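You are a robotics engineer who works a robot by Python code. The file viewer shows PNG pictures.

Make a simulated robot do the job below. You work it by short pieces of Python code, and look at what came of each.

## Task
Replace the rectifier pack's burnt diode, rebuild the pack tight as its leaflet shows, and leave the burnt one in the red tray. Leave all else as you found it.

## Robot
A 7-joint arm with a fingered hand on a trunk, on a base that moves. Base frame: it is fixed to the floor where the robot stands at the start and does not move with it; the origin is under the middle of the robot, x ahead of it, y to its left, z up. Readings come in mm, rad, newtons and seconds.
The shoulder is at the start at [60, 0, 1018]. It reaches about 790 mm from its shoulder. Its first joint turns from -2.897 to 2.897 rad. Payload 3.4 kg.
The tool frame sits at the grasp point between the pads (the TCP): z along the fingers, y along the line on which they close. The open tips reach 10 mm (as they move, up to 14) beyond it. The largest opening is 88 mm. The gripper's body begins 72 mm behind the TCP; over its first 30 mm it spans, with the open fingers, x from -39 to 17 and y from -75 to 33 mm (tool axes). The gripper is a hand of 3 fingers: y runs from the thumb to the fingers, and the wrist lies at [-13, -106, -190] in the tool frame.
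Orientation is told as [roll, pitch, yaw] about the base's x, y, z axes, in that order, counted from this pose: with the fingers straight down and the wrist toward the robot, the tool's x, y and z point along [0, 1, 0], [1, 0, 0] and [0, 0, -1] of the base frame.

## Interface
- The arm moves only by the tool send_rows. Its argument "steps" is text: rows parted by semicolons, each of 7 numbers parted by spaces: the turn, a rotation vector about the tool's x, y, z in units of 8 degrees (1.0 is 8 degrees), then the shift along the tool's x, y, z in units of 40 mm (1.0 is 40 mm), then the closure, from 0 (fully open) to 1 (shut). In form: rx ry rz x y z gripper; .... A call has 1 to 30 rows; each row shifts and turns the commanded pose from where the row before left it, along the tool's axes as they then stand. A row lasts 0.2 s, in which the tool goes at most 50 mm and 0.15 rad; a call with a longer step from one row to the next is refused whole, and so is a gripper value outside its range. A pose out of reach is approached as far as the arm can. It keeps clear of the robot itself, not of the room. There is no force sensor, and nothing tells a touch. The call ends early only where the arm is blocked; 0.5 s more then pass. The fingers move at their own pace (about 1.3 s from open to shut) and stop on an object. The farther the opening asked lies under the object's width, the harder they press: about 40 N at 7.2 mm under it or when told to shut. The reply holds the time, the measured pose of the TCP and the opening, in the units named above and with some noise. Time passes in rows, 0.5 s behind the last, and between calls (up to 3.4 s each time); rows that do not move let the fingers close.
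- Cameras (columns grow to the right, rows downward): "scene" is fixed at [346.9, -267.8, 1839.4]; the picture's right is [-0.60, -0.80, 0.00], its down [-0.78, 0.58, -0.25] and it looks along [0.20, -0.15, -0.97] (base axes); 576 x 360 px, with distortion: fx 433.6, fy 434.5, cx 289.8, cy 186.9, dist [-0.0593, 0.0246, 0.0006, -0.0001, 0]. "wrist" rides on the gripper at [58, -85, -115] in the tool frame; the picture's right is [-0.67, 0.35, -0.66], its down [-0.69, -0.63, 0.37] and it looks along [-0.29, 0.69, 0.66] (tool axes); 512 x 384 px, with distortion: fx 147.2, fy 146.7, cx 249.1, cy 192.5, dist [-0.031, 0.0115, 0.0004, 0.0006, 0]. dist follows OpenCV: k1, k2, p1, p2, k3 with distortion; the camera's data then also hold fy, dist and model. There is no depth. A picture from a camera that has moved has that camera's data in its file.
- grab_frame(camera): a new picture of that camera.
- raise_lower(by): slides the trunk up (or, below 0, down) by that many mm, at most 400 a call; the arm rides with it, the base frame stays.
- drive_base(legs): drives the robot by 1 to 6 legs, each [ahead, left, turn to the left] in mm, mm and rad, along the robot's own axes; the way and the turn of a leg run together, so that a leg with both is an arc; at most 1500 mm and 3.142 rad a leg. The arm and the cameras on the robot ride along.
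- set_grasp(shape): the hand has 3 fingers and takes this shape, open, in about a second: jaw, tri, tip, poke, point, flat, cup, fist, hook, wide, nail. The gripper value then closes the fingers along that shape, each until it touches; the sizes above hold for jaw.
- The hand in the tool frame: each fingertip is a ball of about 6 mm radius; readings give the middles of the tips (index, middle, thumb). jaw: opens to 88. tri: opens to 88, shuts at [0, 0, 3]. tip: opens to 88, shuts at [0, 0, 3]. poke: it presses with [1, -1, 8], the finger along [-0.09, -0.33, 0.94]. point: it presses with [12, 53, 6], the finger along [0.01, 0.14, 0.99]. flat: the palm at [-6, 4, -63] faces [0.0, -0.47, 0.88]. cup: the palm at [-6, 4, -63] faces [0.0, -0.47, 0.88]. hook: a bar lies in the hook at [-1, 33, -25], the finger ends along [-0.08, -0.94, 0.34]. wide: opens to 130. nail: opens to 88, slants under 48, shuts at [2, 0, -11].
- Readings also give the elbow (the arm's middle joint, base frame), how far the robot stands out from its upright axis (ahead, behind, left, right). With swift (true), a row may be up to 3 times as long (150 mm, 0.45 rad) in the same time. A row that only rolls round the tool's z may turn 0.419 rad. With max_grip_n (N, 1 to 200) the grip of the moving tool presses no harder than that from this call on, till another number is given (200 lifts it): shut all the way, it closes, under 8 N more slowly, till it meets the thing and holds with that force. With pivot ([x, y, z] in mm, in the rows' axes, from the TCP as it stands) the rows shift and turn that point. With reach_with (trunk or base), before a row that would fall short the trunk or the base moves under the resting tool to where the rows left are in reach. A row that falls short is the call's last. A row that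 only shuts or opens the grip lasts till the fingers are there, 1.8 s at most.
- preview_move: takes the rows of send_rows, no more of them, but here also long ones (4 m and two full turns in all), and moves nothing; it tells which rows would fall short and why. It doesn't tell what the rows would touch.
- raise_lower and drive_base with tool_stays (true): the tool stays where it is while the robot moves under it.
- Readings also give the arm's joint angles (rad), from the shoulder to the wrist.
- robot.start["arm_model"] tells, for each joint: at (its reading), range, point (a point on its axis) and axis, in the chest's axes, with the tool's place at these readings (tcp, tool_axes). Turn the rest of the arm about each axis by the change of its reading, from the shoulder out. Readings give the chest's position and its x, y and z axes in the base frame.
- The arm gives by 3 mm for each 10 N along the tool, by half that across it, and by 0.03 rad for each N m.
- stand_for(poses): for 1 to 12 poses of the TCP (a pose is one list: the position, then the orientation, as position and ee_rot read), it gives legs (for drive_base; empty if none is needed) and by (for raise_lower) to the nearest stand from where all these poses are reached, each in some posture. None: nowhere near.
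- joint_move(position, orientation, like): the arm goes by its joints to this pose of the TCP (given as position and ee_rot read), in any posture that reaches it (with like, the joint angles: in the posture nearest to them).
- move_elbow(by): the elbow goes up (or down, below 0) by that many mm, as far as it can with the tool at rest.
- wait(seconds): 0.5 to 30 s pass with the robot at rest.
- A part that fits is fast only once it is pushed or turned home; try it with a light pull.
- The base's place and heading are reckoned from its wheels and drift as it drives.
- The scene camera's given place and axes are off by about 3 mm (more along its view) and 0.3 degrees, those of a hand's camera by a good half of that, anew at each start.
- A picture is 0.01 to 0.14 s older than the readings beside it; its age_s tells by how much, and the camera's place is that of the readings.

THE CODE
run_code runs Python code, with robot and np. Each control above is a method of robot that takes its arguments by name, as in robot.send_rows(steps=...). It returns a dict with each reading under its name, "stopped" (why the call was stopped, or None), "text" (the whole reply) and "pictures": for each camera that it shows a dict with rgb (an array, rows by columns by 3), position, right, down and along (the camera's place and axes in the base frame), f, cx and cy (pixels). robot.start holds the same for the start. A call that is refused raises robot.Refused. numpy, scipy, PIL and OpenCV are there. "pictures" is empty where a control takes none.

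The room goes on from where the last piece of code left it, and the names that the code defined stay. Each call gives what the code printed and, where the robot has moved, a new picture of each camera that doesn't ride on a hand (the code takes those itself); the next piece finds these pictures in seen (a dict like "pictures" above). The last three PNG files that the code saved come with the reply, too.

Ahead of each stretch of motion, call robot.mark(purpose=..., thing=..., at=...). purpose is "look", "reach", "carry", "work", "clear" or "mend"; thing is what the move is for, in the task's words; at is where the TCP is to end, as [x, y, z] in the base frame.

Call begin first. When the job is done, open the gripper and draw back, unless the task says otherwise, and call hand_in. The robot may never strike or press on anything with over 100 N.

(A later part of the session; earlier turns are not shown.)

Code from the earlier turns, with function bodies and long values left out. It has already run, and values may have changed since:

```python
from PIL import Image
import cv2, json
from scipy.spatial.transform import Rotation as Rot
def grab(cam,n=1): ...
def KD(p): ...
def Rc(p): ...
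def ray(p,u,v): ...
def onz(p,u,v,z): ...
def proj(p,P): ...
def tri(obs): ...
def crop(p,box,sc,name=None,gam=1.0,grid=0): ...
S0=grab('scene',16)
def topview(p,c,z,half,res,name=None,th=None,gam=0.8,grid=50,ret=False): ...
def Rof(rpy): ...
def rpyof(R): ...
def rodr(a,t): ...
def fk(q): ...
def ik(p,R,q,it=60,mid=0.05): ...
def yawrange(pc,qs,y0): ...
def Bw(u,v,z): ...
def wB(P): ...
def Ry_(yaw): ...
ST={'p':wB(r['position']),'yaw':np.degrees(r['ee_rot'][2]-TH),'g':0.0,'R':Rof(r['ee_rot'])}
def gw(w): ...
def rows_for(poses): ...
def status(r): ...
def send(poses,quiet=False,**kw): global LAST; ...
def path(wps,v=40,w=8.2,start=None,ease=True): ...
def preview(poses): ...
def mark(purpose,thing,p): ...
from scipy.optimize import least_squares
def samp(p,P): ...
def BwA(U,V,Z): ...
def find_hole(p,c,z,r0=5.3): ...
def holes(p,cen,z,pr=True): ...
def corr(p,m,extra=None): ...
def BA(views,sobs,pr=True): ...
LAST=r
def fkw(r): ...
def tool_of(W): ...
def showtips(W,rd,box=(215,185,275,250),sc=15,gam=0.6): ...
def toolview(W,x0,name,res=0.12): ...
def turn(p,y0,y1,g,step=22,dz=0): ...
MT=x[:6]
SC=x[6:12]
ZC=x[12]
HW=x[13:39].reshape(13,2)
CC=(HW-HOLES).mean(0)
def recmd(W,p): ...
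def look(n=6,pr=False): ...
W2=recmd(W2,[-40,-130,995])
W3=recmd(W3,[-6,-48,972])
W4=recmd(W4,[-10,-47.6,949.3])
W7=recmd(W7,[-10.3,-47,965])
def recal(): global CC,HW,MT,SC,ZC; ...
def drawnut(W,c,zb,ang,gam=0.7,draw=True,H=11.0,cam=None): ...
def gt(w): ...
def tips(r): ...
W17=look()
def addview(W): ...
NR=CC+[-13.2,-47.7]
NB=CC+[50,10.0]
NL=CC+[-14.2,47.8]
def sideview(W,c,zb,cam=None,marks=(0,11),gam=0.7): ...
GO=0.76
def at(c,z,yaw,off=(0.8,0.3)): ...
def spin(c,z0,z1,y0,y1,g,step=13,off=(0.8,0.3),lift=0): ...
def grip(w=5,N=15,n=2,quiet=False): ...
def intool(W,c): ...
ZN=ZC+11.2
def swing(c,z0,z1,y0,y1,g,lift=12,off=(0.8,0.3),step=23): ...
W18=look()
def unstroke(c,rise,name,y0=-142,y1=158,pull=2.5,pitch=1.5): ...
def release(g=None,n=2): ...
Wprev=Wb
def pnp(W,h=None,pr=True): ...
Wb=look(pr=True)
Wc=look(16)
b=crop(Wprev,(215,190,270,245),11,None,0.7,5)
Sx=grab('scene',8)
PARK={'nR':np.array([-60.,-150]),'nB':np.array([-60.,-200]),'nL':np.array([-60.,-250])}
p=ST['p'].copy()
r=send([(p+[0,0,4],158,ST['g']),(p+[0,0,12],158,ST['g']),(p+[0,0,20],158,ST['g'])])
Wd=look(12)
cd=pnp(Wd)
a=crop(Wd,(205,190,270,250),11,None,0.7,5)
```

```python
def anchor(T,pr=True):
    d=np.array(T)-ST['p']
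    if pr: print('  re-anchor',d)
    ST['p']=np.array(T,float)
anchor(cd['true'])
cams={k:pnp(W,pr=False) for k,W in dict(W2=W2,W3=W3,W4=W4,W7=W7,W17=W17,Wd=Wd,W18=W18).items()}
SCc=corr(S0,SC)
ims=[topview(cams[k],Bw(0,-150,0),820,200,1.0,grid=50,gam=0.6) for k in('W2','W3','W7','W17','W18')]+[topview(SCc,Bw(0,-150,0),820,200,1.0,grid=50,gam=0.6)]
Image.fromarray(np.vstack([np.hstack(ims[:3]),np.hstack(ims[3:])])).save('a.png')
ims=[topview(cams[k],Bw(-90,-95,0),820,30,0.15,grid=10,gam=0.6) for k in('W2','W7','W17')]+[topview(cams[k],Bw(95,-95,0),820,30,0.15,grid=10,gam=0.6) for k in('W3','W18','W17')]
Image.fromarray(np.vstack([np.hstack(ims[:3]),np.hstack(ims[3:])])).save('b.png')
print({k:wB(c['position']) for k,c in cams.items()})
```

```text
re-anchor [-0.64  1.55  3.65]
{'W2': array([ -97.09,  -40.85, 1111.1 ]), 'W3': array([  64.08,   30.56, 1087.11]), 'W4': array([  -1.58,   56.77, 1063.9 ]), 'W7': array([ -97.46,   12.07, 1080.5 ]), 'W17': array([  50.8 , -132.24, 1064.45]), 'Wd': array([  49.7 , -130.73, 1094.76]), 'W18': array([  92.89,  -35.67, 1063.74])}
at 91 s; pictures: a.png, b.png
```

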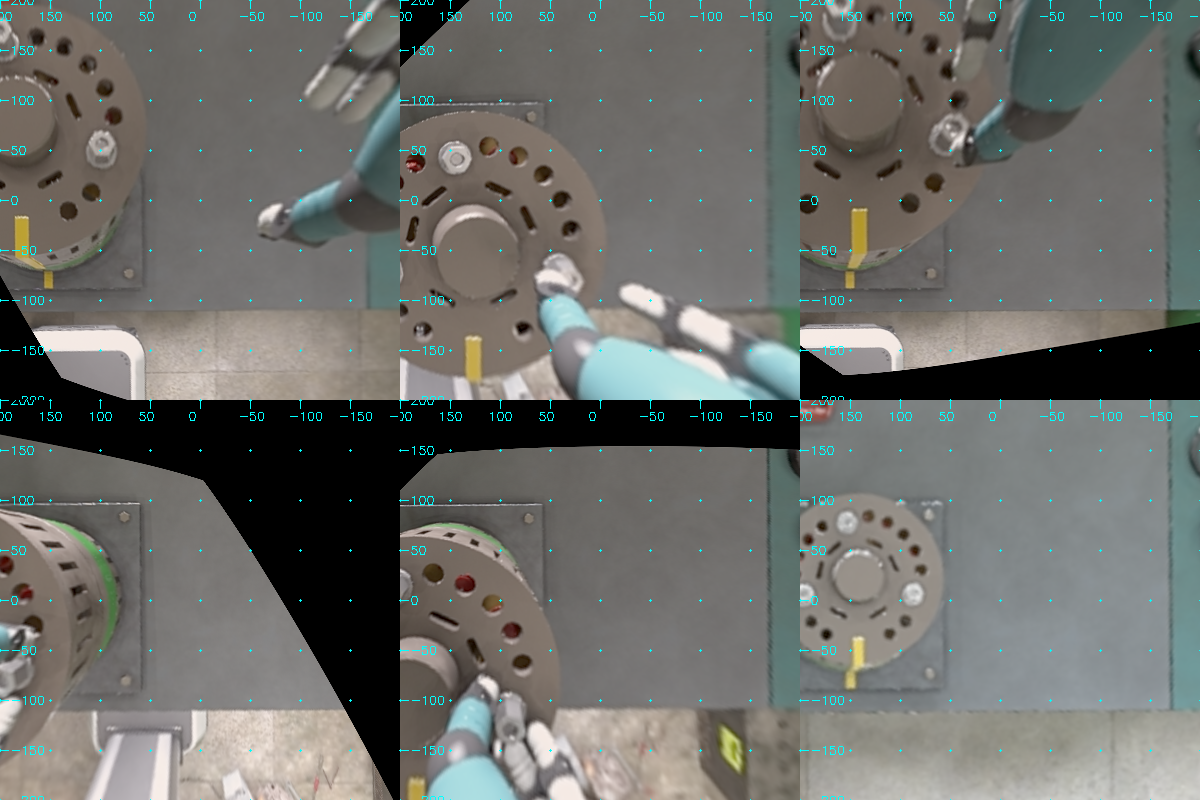

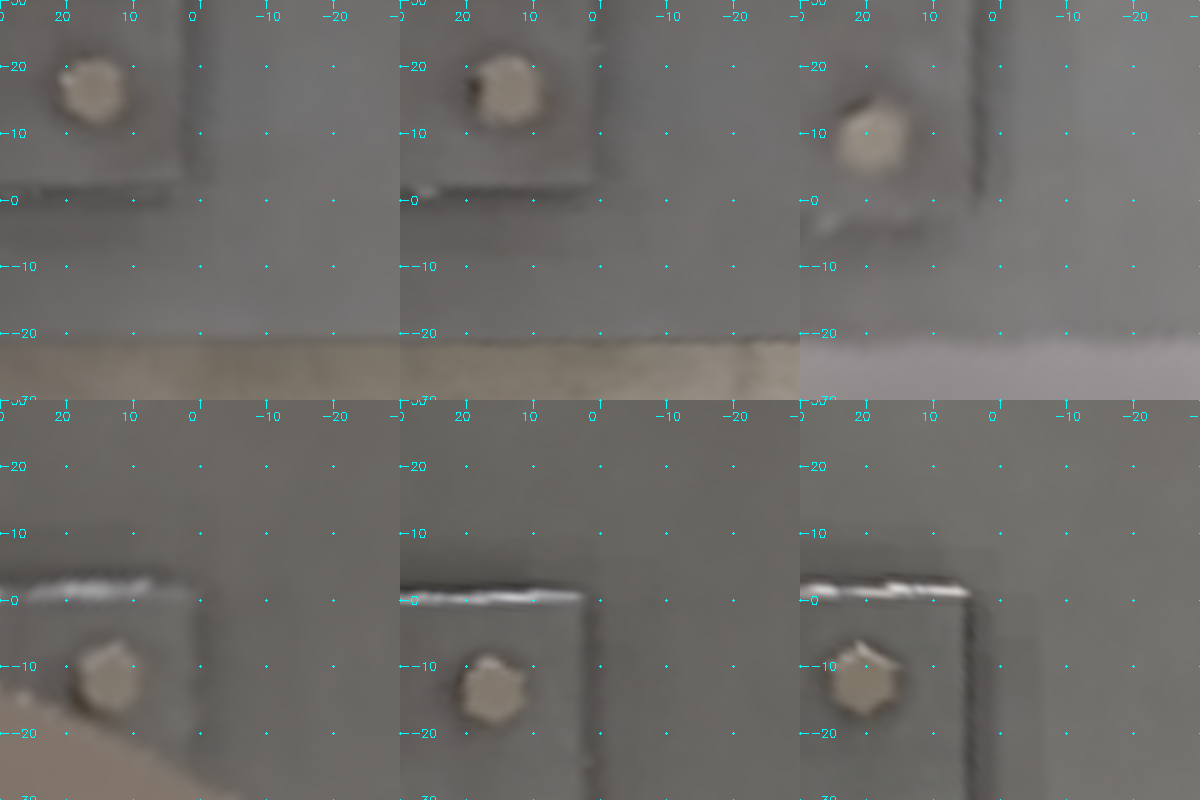

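```python
def overlay_tool(W,shapes,box=(215,195,260,240),sc=14,gam=0.7):
    """shapes: (x,y,z,radius,colour) circles in the tool frame"""
    cam=corr(W,MT);Pt,Rt=tool_of(W);a=crop(W,box,sc,gam=gam);t=np.linspace(0,2*np.pi,50)
    for (x_,y_,z_,r_,col) in shapes:
        P=Pt+np.stack([x_+r_*np.cos(t),y_+r_*np.sin(t),z_+0*t],-1)@Rt.T
        q=(((proj(cam,P)-box[:2]+.5)*sc-.5)*16).astype(np.int32);cv2.polylines(a,[q],True,col,1,cv2.LINE_AA,4)
    return a
def nutshape(x_,y_,zb): return [(x_,y_,zb-0.8,9,(0,255,0)),(x_,y_,zb-11.4,7,(255,0,0))]
Image.fromarray(np.hstack([overlay_tool(Wd,s_) for s_ in([],nutshape(2.3,-0.3,11.2))])).save('a.png')
```

```text
at 91 s; pictures: a.png
```

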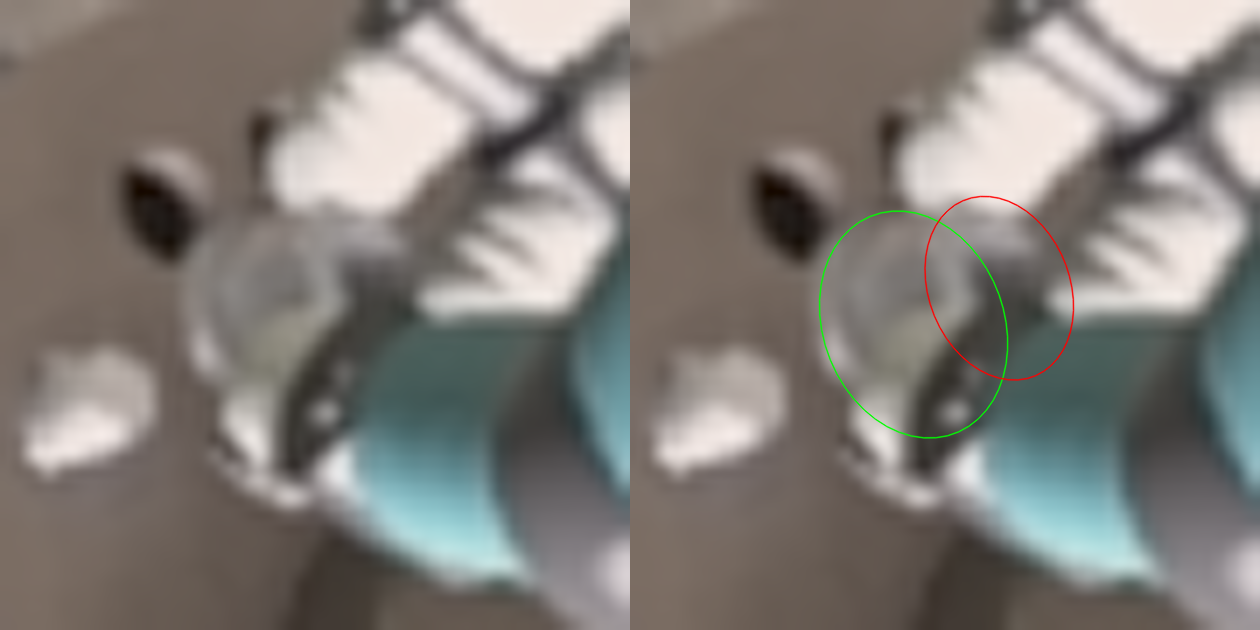

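```python
g=ST['g'];c=PARK['nR'];OFFN=(2.3,-0.3)
ps=path([([-40,-115,978],115,g),(at(c,905,45,OFFN),45,g),(at(c,845,20,OFFN),20,g),(at(c,831.3,20,OFFN),20,g,6)],v=35)
r=send(ps);tips(r)
We=look(pr=True)
Image.fromarray(np.hstack([overlay_tool(We,s_) for s_ in([],nutshape(2.3,-0.3,11.2))])).save('a.png')
```

```text
t 95.7 TCP [ -58.06 -152.37  833.5 ] cmd [ -58.93 -152.06  831.3 ] yaw 20.1 cmd 20.0 tilt [-0.002, 0.002] w 6.3 q [0.684, 0.262, -0.037, 2.276, 1.192, 0.607, -2.079] trunk [-490.0, 100.0] 
  tips [[6.8, 11.5, 3.8], [-7.6, 5.2, 2.1], [-0.7, -8.7, 2.2]] gap 17.0
  cam err [ 0.01 -0.16  2.8 ] yaw err 0.18 tilt mrad [-1.67  1.2 ]
at 96 s; pictures: scene, a.png
```

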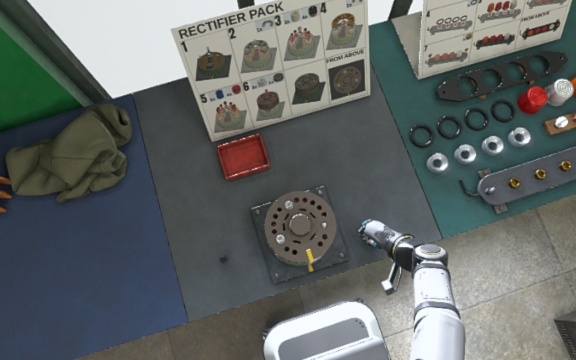

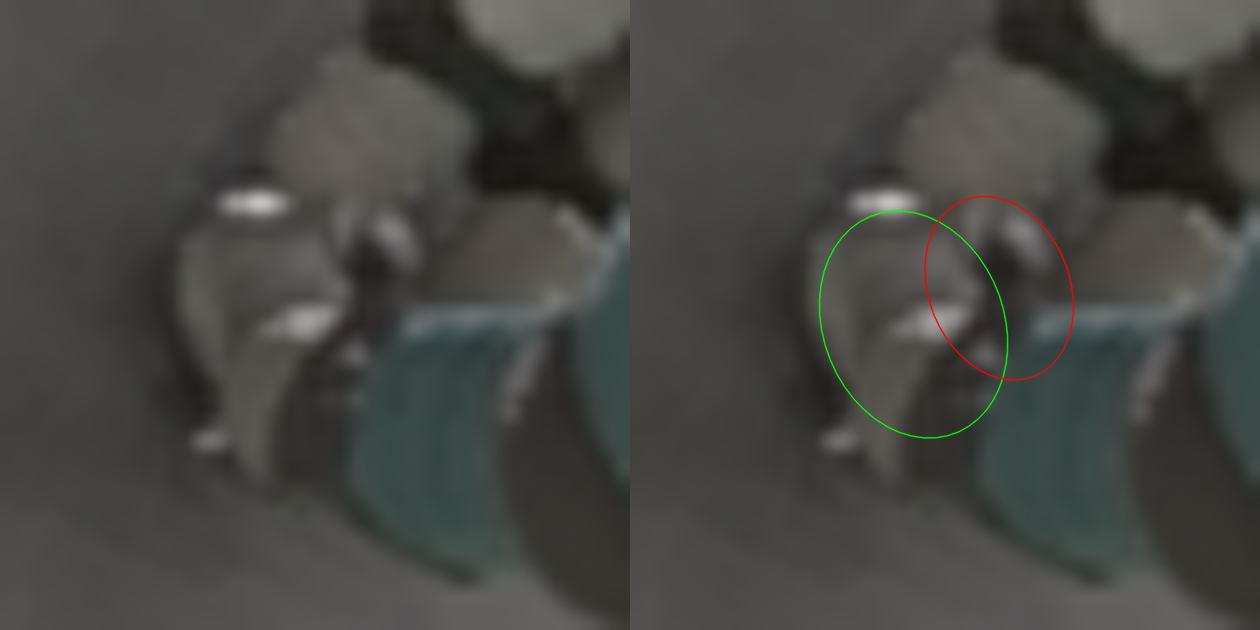

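```python
def tpx(c,z,half,res,px,py):
    n=int(2*half/res);return np.array([c[0]-(py-(n-1)/2)*res,c[1]-(px-(n-1)/2)*res,z])
def obs(cam,c,z,half,res,px,py): return (cam,*proj(cam,Bw(*tpx(c,z,half,res,px,py))))
X,e=tri([obs(cams['W2'],(-90,-95),820,30,.15,94,91),obs(cams['W7'],(-90,-95),820,30,.15,110,91),obs(cams['W17'],(-90,-95),820,30,.15,74,140)]);SFR=wB(X);print(SFR,e)
X,e=tri([obs(cams['W3'],(95,-95),820,30,.15,109,280),obs(cams['W18'],(95,-95),820,30,.15,93,291),obs(cams['W17'],(95,-95),820,30,.15,65,283)]);SBR=wB(X);print(SBR,e)
ce=corr(We,MT)
Image.fromarray(np.hstack([topview(ce,Bw(*SFR),SFR[2],20,0.1,grid=5,gam=0.5),topview(ce,Bw(*SBR),SBR[2],20,0.1,grid=5,gam=0.5),topview(ce,Bw(-111,-160,0),820,20,0.1,grid=5,gam=0.5)])).save('a.png')
crop(We,(0,0,512,384),2,'b.png',0.6);print(wB(ce['position']))
```

```text
[-74.85 -78.07 830.63] [array([0.15, 0.22]), array([0.11, 0.22]), array([0.22, 0.37])]
[ 81.72 -77.21 829.94] [array([0.29, 0.2 ]), array([0.04, 0.03]), array([-0.25,  0.58])]
[-161.39 -129.17  946.61]
at 96 s; pictures: a.png, b.png
```

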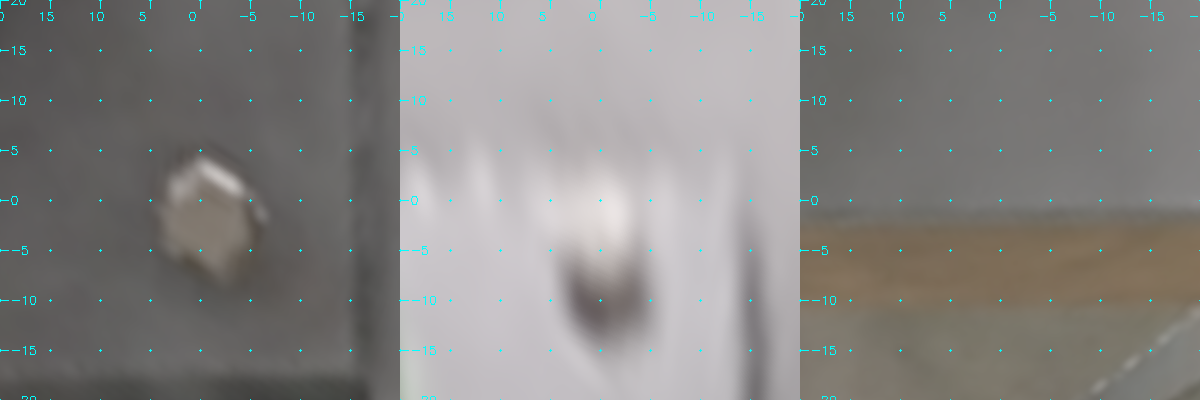

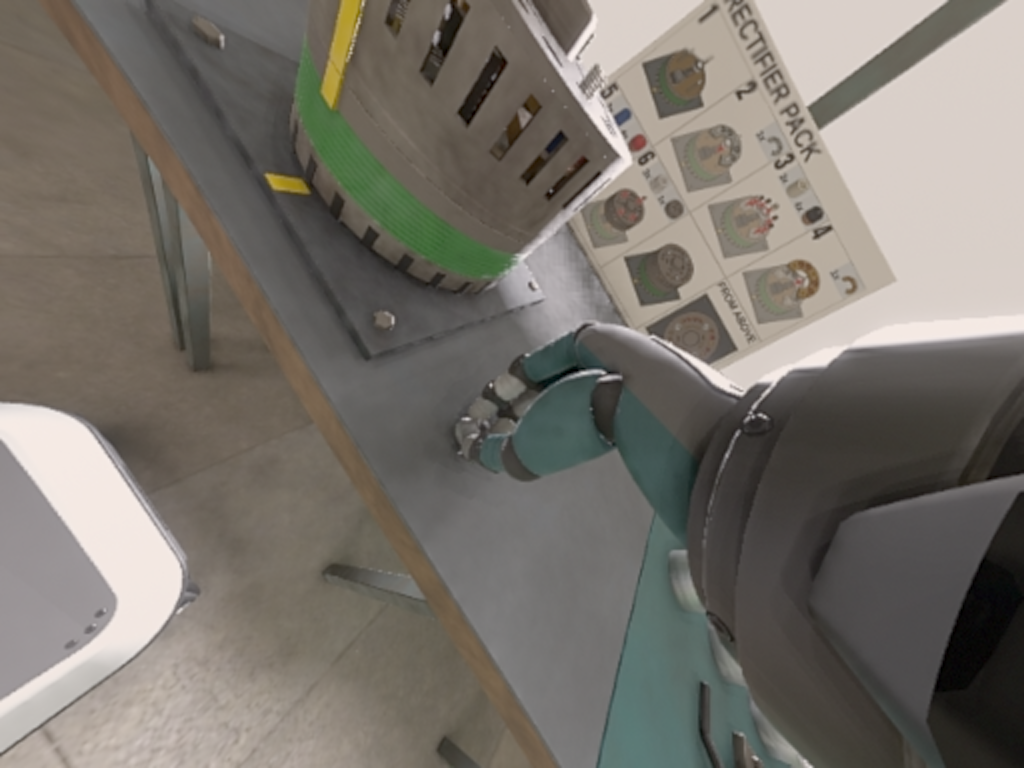

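```python
p=ST['p']-[0,0,2.2]
r=send([(p,20,ST['g'])]);tips(r)
Wf=look(pr=True);cf=corr(Wf,MT)
Image.fromarray(np.hstack([topview(c_,Bw(*SFR),SFR[2],15,0.075,grid=5,gam=0.5) for c_ in(ce,cf)])).save('a.png')
Image.fromarray(np.hstack([overlay_tool(W,[]) for W in(We,Wf)])).save('b.png')
```

```text
t 96.5 TCP [ -58.01 -154.36  830.2 ] cmd [ -58.93 -152.06  829.1 ] yaw 20.0 cmd 20.0 tilt [-0.002, 0.002] w 7.0 q [0.688, 0.271, -0.035, 2.276, 1.206, 0.604, -2.094] trunk [-490.0, 100.0] 
  tips [[8.9, 9.6, 3.1], [-7.9, 7.5, 3.2], [-0.7, -8.7, 2.2]] gap 17.2
  cam err [ 0.69 -1.21  2.44] yaw err 0.09 tilt mrad [-2.2   2.19]
at 96 s; pictures: scene, a.png, b.png
```

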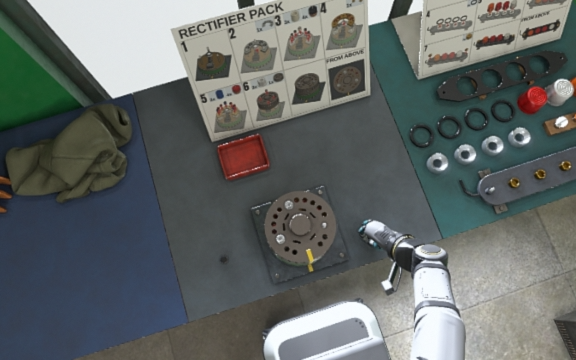

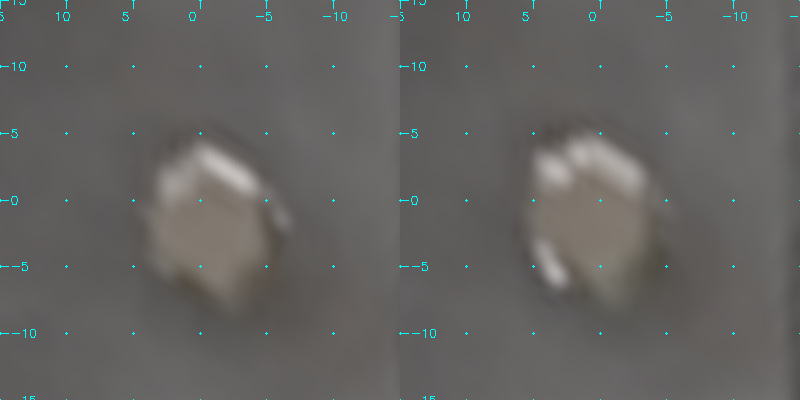

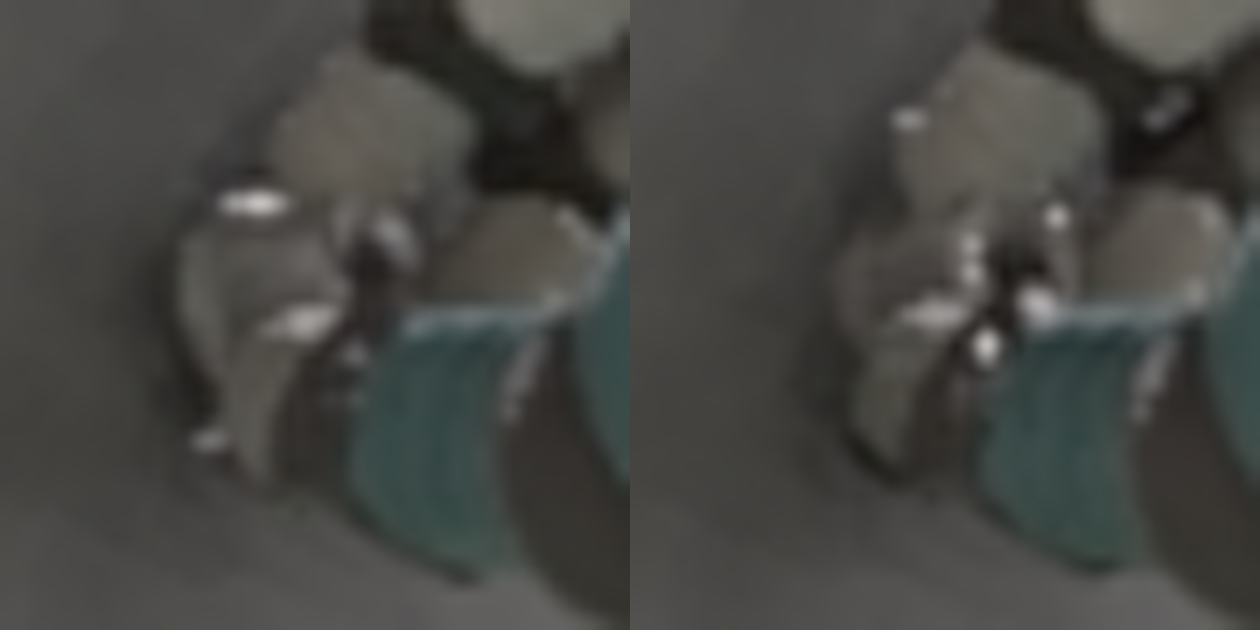

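```python
mark('clear','right nut',ST['p']+[0,0,30])
release(0.72)
p=ST['p'].copy()
r=send([(p+[0,0,6],20,0.72),(p+[0,0,22],20,0.72)])
Wg=look(pr=True);cg=corr(Wg,MT)
crop(Wg,(195,185,275,255),12,'a.png',0.6,10)
mark('reach','back nut',at(NB,ZN,-121))
ps=path([([-55,-145,935],0,0.72),([-10,-85,985],-45,0.74),(at(NB,972,-121),-121,GO)],v=40)
preview(ps)
r=send(ps);Wh=look();ch=pnp(Wh)
Image.fromarray(sideview(Wh,NB,ZC)).save('b.png')
```

```text
t 100.0 TCP [ -56.89 -153.02  850.  ] cmd [ -58.93 -152.06  851.1 ] yaw 20.0 cmd 20.0 tilt [-0.002, 0.004] w 22.5 q [0.668, 0.208, -0.051, 2.272, 1.119, 0.628, -1.986] trunk [-490.0, 100.0] 
  cam err [ 1.71  1.03 -0.17] yaw err 0.14 tilt mrad [-2.19  3.56]
19 every row is in reach
fingertips at the last pose, as now bent (base frame): [[499.0, -401.0, 968.0], [490.0, -390.0, 967.0], [523.0, -371.0, 968.0]]
t 104.5 TCP [ 51.07  10.73 970.7 ] cmd [ 51.48  11.33 972.  ] yaw -120.9 cmd -121.0 tilt [0.005, -0.001] w 19.9 q [2.311, -0.915, 2.009, 1.196, 0.199, 1.714, 1.925] trunk [-490.0, 100.0] 
  holes 8 true TCP [ 50.83  13.09 970.8 ] vs cmd [-0.65  1.76 -1.2 ] raw [ 0.44  1.59 -1.41] rot [0.53 0.23 0.26] rms 0.11
at 104 s; pictures: scene, a.png, b.png
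```

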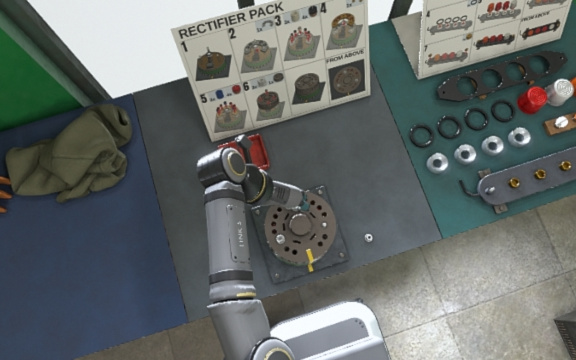

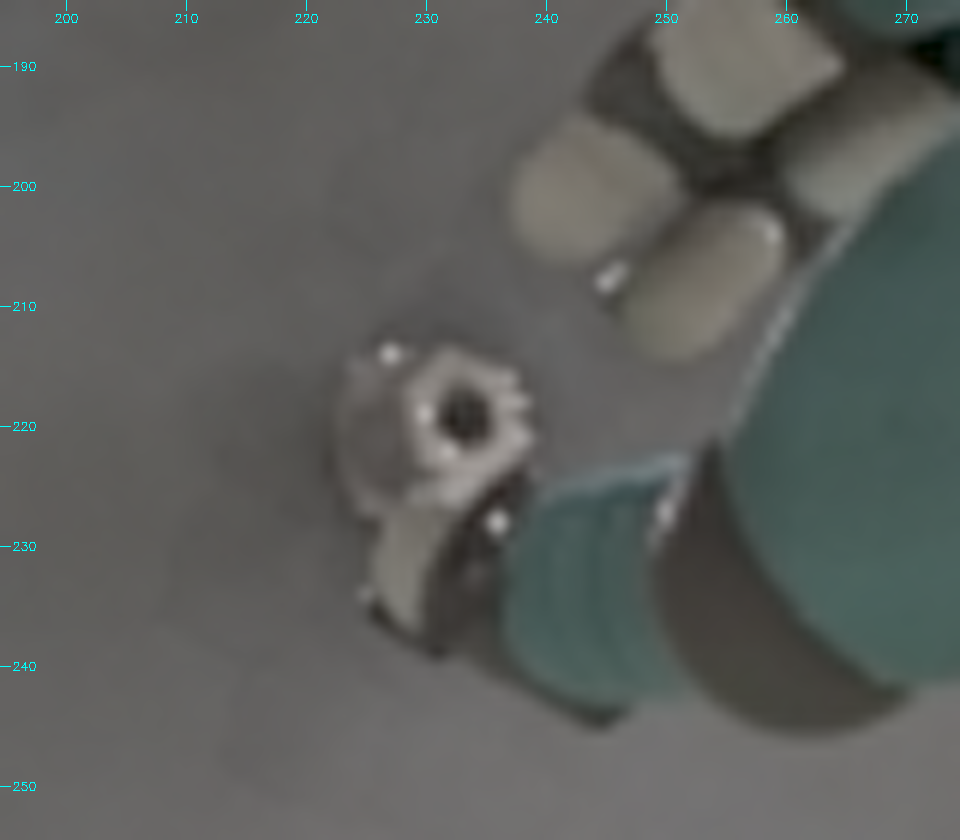

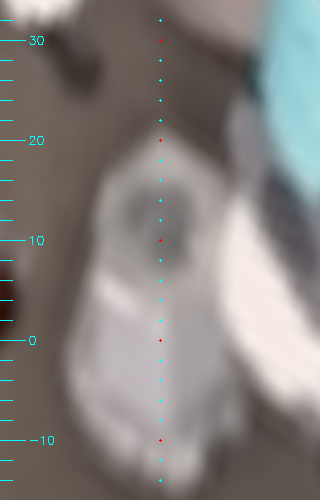

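```python
anchor(ch['true'])
for y0,y1 in((-131,149),(-141,149),(-121,159)):
    preview([(at(NB,ZN,y0),y0,GO)]+spin(NB,ZN,ZN+1.2,y0,y1,gt(5),step=13))
for y0,y1 in((-141,159),(-151,169)):
    preview([(at(NL,ZN,-100),-100,GO),(at(NL,ZN,y0),y0,GO)]+spin(NL,ZN,ZN+1.2,y0,y1,gt(5),step=13))
```

```text
re-anchor [-0.65  1.76 -1.2 ]
24 would fall short: row 23, 24 (row 23: joint 1, 6 at its end (1 is at the shoulder); short by 2.0 mm and 0.157 rad; another posture of the arm reaches the last pose; with reach_with the robot looks for a place from which the rows are in reach)
fingertips at the last pose, as now bent (base frame): [[493.0, -378.0, 948.0], [505.0, -368.0, 947.0], [522.0, -399.0, 948.0]]
25 would fall short: row 24, 25 (row 24: joint 1, 6 at its end (1 is at the shoulder); short by 2.0 mm and 0.157 rad; another posture of the arm reaches the last pose; with reach_with the robot looks for a place from which the rows are in reach)
fingertips at the last pose, as now bent (base frame): [[493.0, -378.0, 948.0], [505.0, -368.0, 947.0], [522.0, -400.0, 948.0]]
24 would fall short: row 22, 23, 24 (row 22: joint 1, 6 at its end (1 is at the shoulder); short by 2.0 mm and 0.105 rad; the last pose is in reach with the trunk moved by 50.0 mm; with reach_with the robot looks for a place from which the rows are in reach)
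fingertips at the last pose, as now bent (base frame): [[492.0, -381.0, 948.0], [502.0, -369.0, 947.0], [524.0, -397.0, 948.0]]
27 every row is in reach
fingertips at the last pose, as now bent (base frame): [[443.0, -324.0, 948.0], [454.0, -312.0, 947.0], [475.0, -341.0, 948.0]]
28 every row is in reach
fingertips at the last pose, as now bent (base frame): [[442.0, -327.0, 946.0], [450.0, -314.0, 945.0], [477.0, -338.0, 946.0]]
at 104 s; pictures: scene
```

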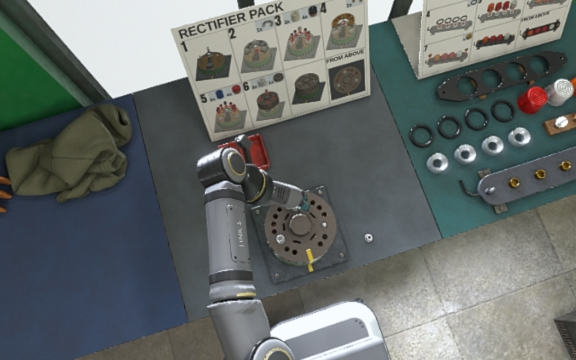

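```python
OFF=(1.0,0.3)
def fix(W,lim=4):
    c=pnp(W,pr=False);d=c['true']-ST['p']
    if np.linalg.norm(d)<lim: anchor(c['true'])
    else: print('BIG',d);raise RuntimeError('big offset')
    return c
def take(c,z,N=15,w=5,off=OFF):
    y=ST['yaw'];p=at(c,z,y,off);ps=[]
    if np.linalg.norm(p-ST['p'])>0.5: ps.append((p,y,ST['g']))
    r=send(ps+[(p,y,gt(w))]*2,quiet=True,max_grip_n=N);tips(r);return r
def unstroke(c,rise,name,y0,y1,pull=0,pitch=1.45,N=15,first=False):
    mark('work',name,at(c,ZN+rise,y1))
    if not first: send(swing(c,ST['p'][2],ZN+rise,ST['yaw'],y0,GO,off=OFF),quiet=True)
    Wa=look();fix(Wa);take(c,ZN+rise,N)
    z1=ZN+rise+pitch*(y1-y0)/360
    ps=spin(c,ZN+rise,z1,y0,y1,gt(5),step=13,off=OFF)
    if pull: ps.append((at(c,z1+pull,y1,OFF),y1,gt(5)))
    r=send(ps);tips(r)
    Wb=look();intool(Wb,c)
    return Wa,Wb
preview([(at(NB,ZN,-121),-121,GO)]+spin(NB,ZN,ZN+1.2,-121,119,gt(5),step=13))
mark('reach','back nut',at(NB,ZN,-121))
send(path([(at(NB,ZN,-121,OFF),-121,GO,9)]),quiet=True)
Wa,Wb=unstroke(NB,0,'back nut',-121,119,first=True)
release();Wc=look();pnp(Wc)
Image.fromarray(np.hstack([sideview(W,NB,ZC) for W in(Wa,Wb,Wc)])).save('a.png')
```

```text
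21 every row is in reach
fingertips at the last pose, as now bent (base frame): [[499.0, -371.0, 948.0], [515.0, -368.0, 947.0], [513.0, -404.0, 948.0]]
  re-anchor [-0.43 -1.23  1.41]
  tips [[7.0, 8.9, 2.2], [-6.7, 10.3, 4.0], [0.1, -10.8, 3.2]] gap 20.4
t 112.3 TCP [ 53.82   7.67 949.5 ] cmd [ 53.03  10.88 949.51] yaw 119.4 cmd 119.0 tilt [-0.001, 0.0] w 4.3 q [2.793, -0.915, 2.182, 1.126, 1.077, 1.965, -2.525] trunk [-490.0, 100.0] 
  tips [[8.5, 8.3, 3.6], [-7.7, 9.5, 2.8], [-1.7, -9.8, 4.0]] gap 18.7
  part in tool x,y: 0.3 1.2 dz 0.3
  holes 9 true TCP [ 53.37  10.93 950.25] vs cmd [0.34 0.05 0.74] raw [ 0.54 -0.7  -0.32] rot [ 0.66 -0.42 -0.91] rms 0.17
at 113 s; pictures: scene, a.png
```

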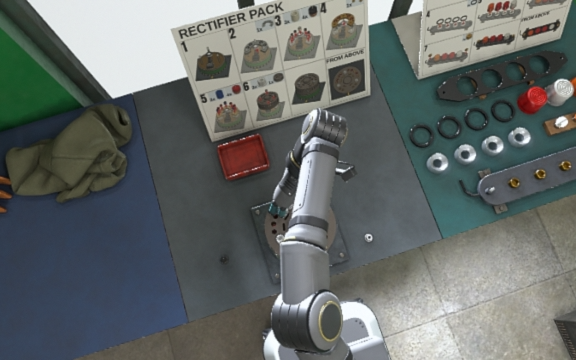

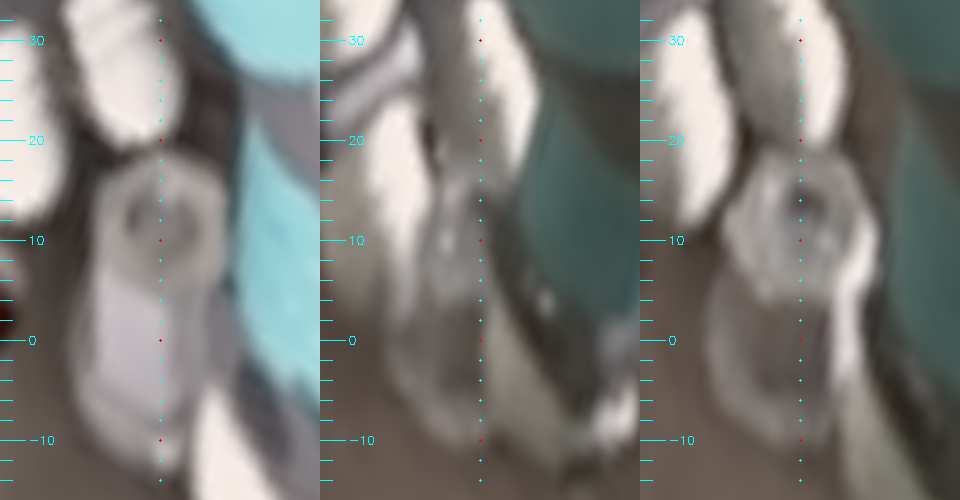

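```python
def fix(W,lim=4,gain=0.6):
    c=pnp(W,pr=False);d=c['true']-ST['p']
    if np.linalg.norm(d)<lim: ST['p']=ST['p']+gain*d;print('  off',d)
    else: print('BIG',d);raise RuntimeError('big offset')
    return c
def okgrip(r):
    f=np.array(r['fingertips']);return f[2,1]<-5.5 and abs(f[2,0])<5.5 and 13<(f[0,1]+f[1,1])/2-f[2,1]<24
ims=[];rise=0.85
for k in range(4):
    Wa,Wb=unstroke(NB,rise,'back nut',-121,119,pitch=1.35)
    ok=okgrip(LAST);release();rise+=0.9
    ims.append(sideview(Wa,NB,ZC))
    if not ok: print('grip odd');break
Wc=look();ims.append(sideview(Wc,NB,ZC))
Image.fromarray(np.hstack(ims)).save('a.png')
```

```text
off [-0.23  1.1   0.24]
  tips [[7.2, 8.2, 3.3], [-7.8, 7.6, 1.3], [-0.2, -8.1, 1.3]] gap 16.0
t 123.0 TCP [ 54.78   7.05 949.4 ] cmd [ 53.03  10.88 950.29] yaw 119.3 cmd 119.0 tilt [-0.002, 0.004] w 7.9 q [2.8, -0.901, 2.203, 1.127, 1.059, 1.95, -2.517] trunk [-490.0, 100.0] 
  tips [[8.2, 8.8, 3.2], [-7.8, 7.6, 1.3], [0.0, -7.5, 2.6]] gap 15.7
  part in tool x,y: 0.9 2.0 dz -0.4
  off [-0.37  0.67 -0.52]
  tips [[7.0, 10.4, 2.7], [-7.7, 8.7, 2.0], [0.6, -9.6, 1.1]] gap 19.1
t 133.9 TCP [ 53.33   8.77 950.8 ] cmd [ 53.03  10.88 951.19] yaw 119.3 cmd 119.0 tilt [-0.003, 0.005] w 8.6 q [2.8, -0.902, 2.206, 1.131, 1.056, 1.95, -2.52] trunk [-490.0, 100.0] 
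  tips [[7.6, 8.4, 2.0], [-7.7, 8.7, 2.0], [0.6, -8.7, 1.2]] gap 17.2
  part in tool x,y: -0.1 1.3 dz -0.5
  off [ 0.02 -0.13 -1.07]
  tips [[6.9, 8.4, 2.9], [-7.3, 10.3, 1.7], [-0.3, -9.7, 2.1]] gap 19.1
t 144.7 TCP [ 53.32   9.72 950.1 ] cmd [ 53.03  10.88 952.09] yaw 119.1 cmd 119.0 tilt [-0.005, 0.001] w 8.6 q [2.796, -0.901, 2.203, 1.136, 1.059, 1.946, -2.519] trunk [-490.0, 100.0] 
  tips [[6.0, 8.7, 1.6], [-6.6, 9.6, 3.3], [0.3, -9.0, 2.1]] gap 18.1
  part in tool x,y: 0.2 1.0 dz -1.6
  off [-1.5   0.94 -1.63]
  tips [[8.2, 9.5, 2.8], [-7.8, 9.5, 3.7], [1.2, -8.9, 2.3]] gap 18.4
t 155.6 TCP [ 53.36   6.87 950.5 ] cmd [ 53.03  10.88 952.99] yaw 118.9 cmd 119.0 tilt [0.0, 0.005] w 8.0 q [2.8, -0.904, 2.197, 1.124, 1.065, 1.953, -2.512] trunk [-490.0, 100.0] 
  tips [[9.1, 9.4, 1.8], [-7.8, 9.5, 3.7], [1.2, -7.4, 2.8]] gap 16.9
  part in tool x,y: 0.8 2.0 dz -1.8
at 157 s; pictures: scene, a.png
```

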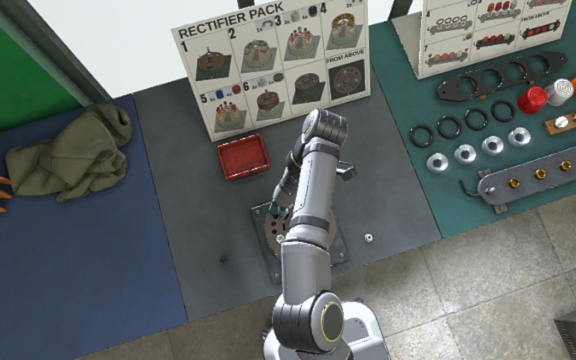

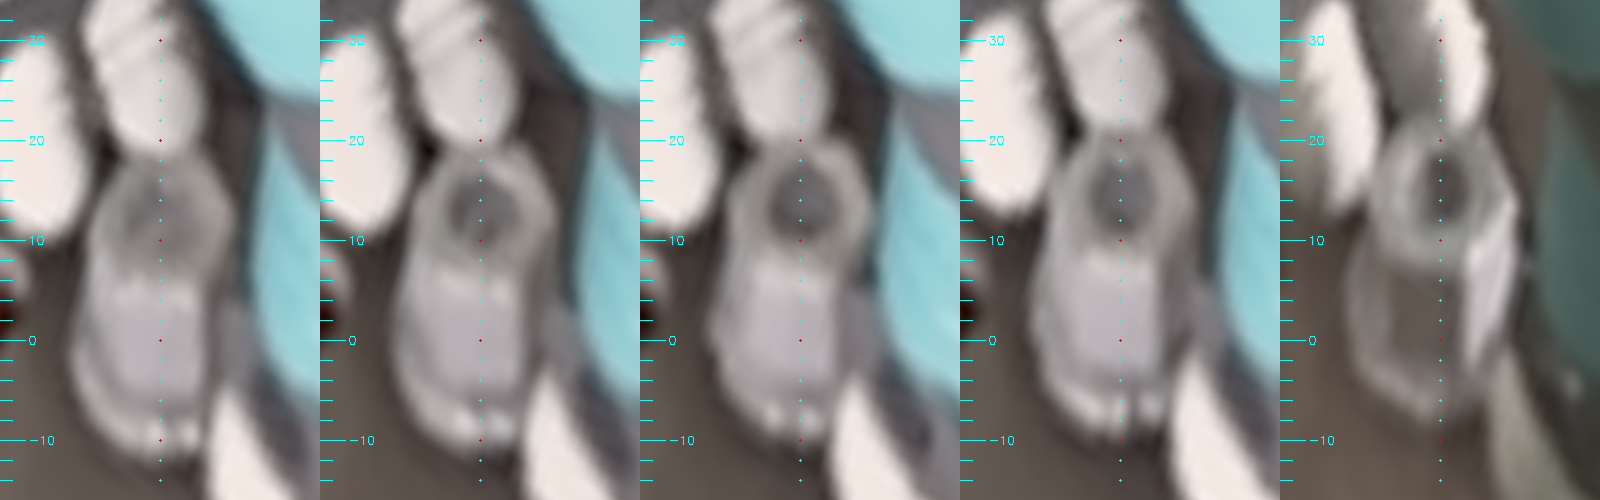

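```python
Wa,Wb=unstroke(NB,4.2,'back nut',-121,119,pitch=1.25,pull=4)
Image.fromarray(np.hstack([sideview(W,NB,ZC) for W in(Wa,Wb)])).save('a.png')
```

```text
off [ 0.09  0.02 -0.54]
  tips [[7.0, 9.3, 3.5], [-7.1, 9.7, 3.2], [0.7, -9.7, 1.5]] gap 19.2
t 166.6 TCP [ 53.46   8.39 952.5 ] cmd [ 53.03  10.88 957.58] yaw 119.3 cmd 119.0 tilt [-0.001, 0.002] w 6.9 q [2.8, -0.899, 2.203, 1.126, 1.058, 1.955, -2.517] trunk [-490.0, 100.0] 
  tips [[7.0, 9.3, 3.5], [-8.0, 8.9, 4.0], [-0.3, -8.8, 1.5]] gap 17.9
  part in tool x,y: 0.6 1.5 dz -4.9
at 167 s; pictures: scene, a.png
```

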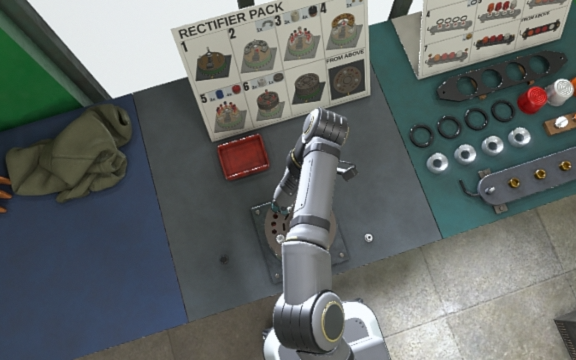

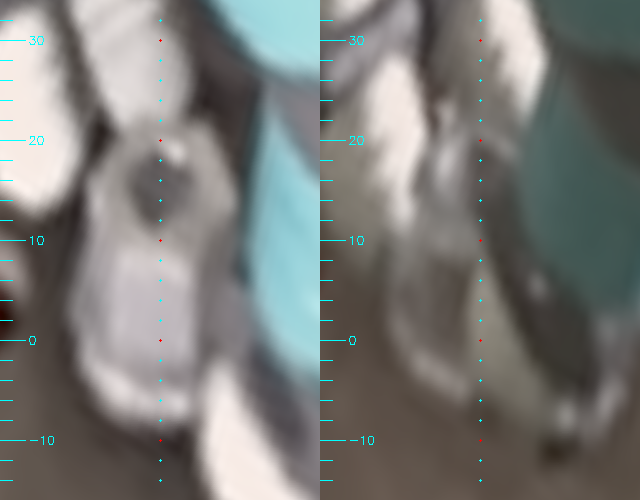

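```python
send([(ST['p']-[0,0,4],119,ST['g']),(ST['p']-[0,0,4],119,GO),(ST['p']-[0,0,4],119,GO)],quiet=True)
Wa,Wb=unstroke(NB,5.0,'back nut',-61,79,pitch=1.25,pull=4)
Image.fromarray(np.hstack([sideview(W,NB,ZC) for W in(Wa,Wb)])).save('a.png')
```

```text
off [-1.17  0.75 -0.93]
  tips [[6.5, 8.7, 3.4], [-7.6, 9.3, 2.8], [1.5, -10.1, 2.4]] gap 19.1
t 175.3 TCP [ 54.08   9.98 957.2 ] cmd [ 52.93  10.17 958.03] yaw 79.1 cmd 79.0 tilt [-0.001, -0.001] w 7.3 q [2.606, -0.7, 2.056, 1.541, 1.213, 1.592, -2.082] trunk [-490.0, 100.0] 
  tips [[8.0, 8.7, 2.9], [-7.0, 10.6, 2.8], [-0.6, -6.9, 0.3]] gap 16.5
  part in tool x,y: 1.3 -0.1 dz -1.3
at 175 s; pictures: scene, a.png
```

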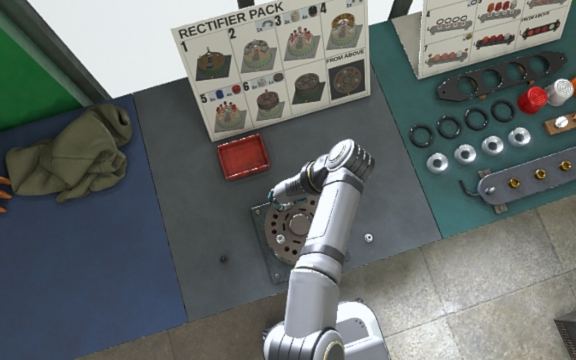

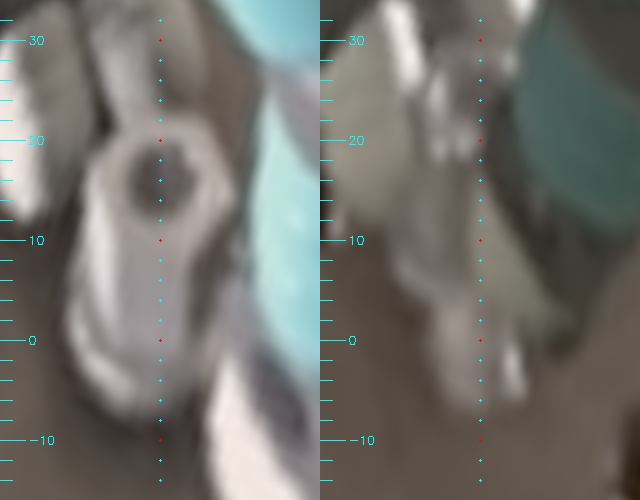

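```python
mark('carry','back nut',[*PARK['nB'],831])
p=ST['p'].copy();y=ST['yaw']
r=send([(p+[0,0,5],y,ST['g']),(p+[0,0,14],y,ST['g']),(p+[0,0,22],y,ST['g'])]);tips(r)
Wd2=look(12);cd=pnp(Wd2)
Image.fromarray(np.vstack([np.hstack([overlay_tool(W,s_,box=(215,195,260,235)) for s_ in([],nutshape(1.3,0,11.2))]) for W in(Wb,Wd2)])).save('a.png')
```

```text
t 176.3 TCP [ 52.43   7.71 976.6 ] cmd [ 52.93  10.17 980.03] yaw 78.9 cmd 79.0 tilt [0.001, 0.002] w 7.9 q [2.599, -0.672, 2.033, 1.508, 1.192, 1.627, -2.04] trunk [-490.0, 100.0] 
  tips [[8.0, 8.7, 2.9], [-7.8, 9.2, 2.6], [0.1, -8.4, 1.8]] gap 17.4
  holes 13 true TCP [ 52.14   9.95 977.79] vs cmd [-0.79 -0.23 -2.24] raw [-0.16 -1.08 -3.3 ] rot [-1.06  0.02 -0.75] rms 0.13
at 176 s; pictures: scene, a.png
```

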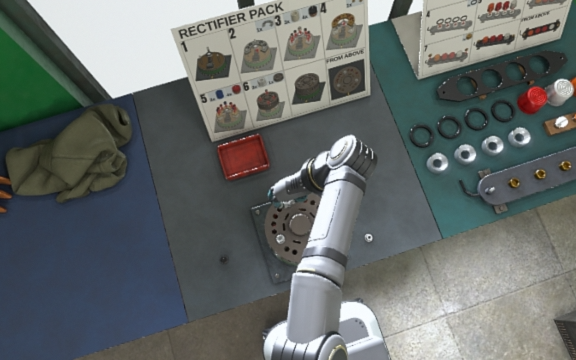

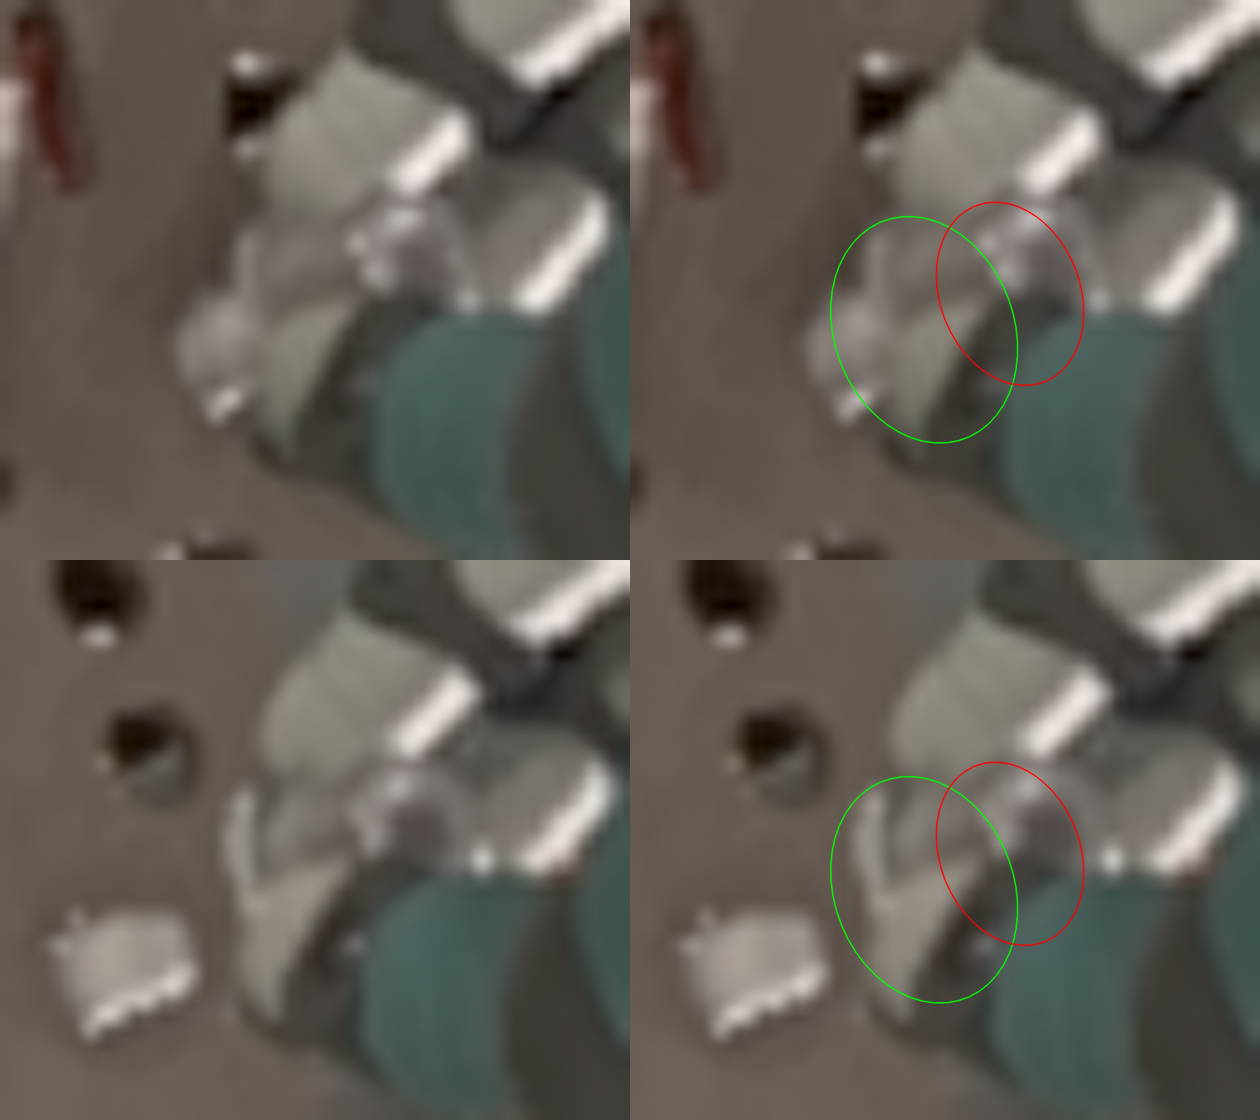

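```python
anchor(cd['true']+[0,0,1.0])
g=ST['g'];c=PARK['nB'];OFFN=(1.0,0)
ps=path([([5,-100,978],55,g),(at(c,910,28,OFFN),28,g),(at(c,845,20,OFFN),20,g),(at(c,829.3,20,OFFN),20,g,6)],v=38)
preview(ps)
r=send(ps);tips(r)
We2=look(pr=True);ce=corr(We2,MT)
a=topview(ce,Bw(*SFR),SFR[2],15,30/630,grid=5,gam=0.5)
Image.fromarray(np.hstack([overlay_tool(We2,nutshape(1,0,9)),a])).save('a.png');print(wB(ce['position']))
```

```text
re-anchor [-0.79 -0.23 -1.24]
13 every row is in reach
fingertips at the last pose, as now bent (base frame): [[344.0, -540.0, 826.0], [345.0, -556.0, 826.0], [328.0, -549.0, 827.0]]
t 179.4 TCP [ -57.6 -202.9  829.4] cmd [ -59.66 -200.94  829.3 ] yaw 20.0 cmd 20.0 tilt [-0.003, 0.002] w 7.8 q [2.855, -0.963, 1.833, 2.131, 1.726, 1.396, -2.196] trunk [-490.0, 100.0] 
  tips [[8.0, 8.7, 2.9], [-7.8, 9.2, 2.6], [0.1, -8.4, 1.8]] gap 17.4
  cam err [ 1.55 -0.81 -0.38] yaw err 0.15 tilt mrad [-1.03  0.43]
[-162.16 -178.1   944.58]
at 179 s; pictures: scene, a.png
```

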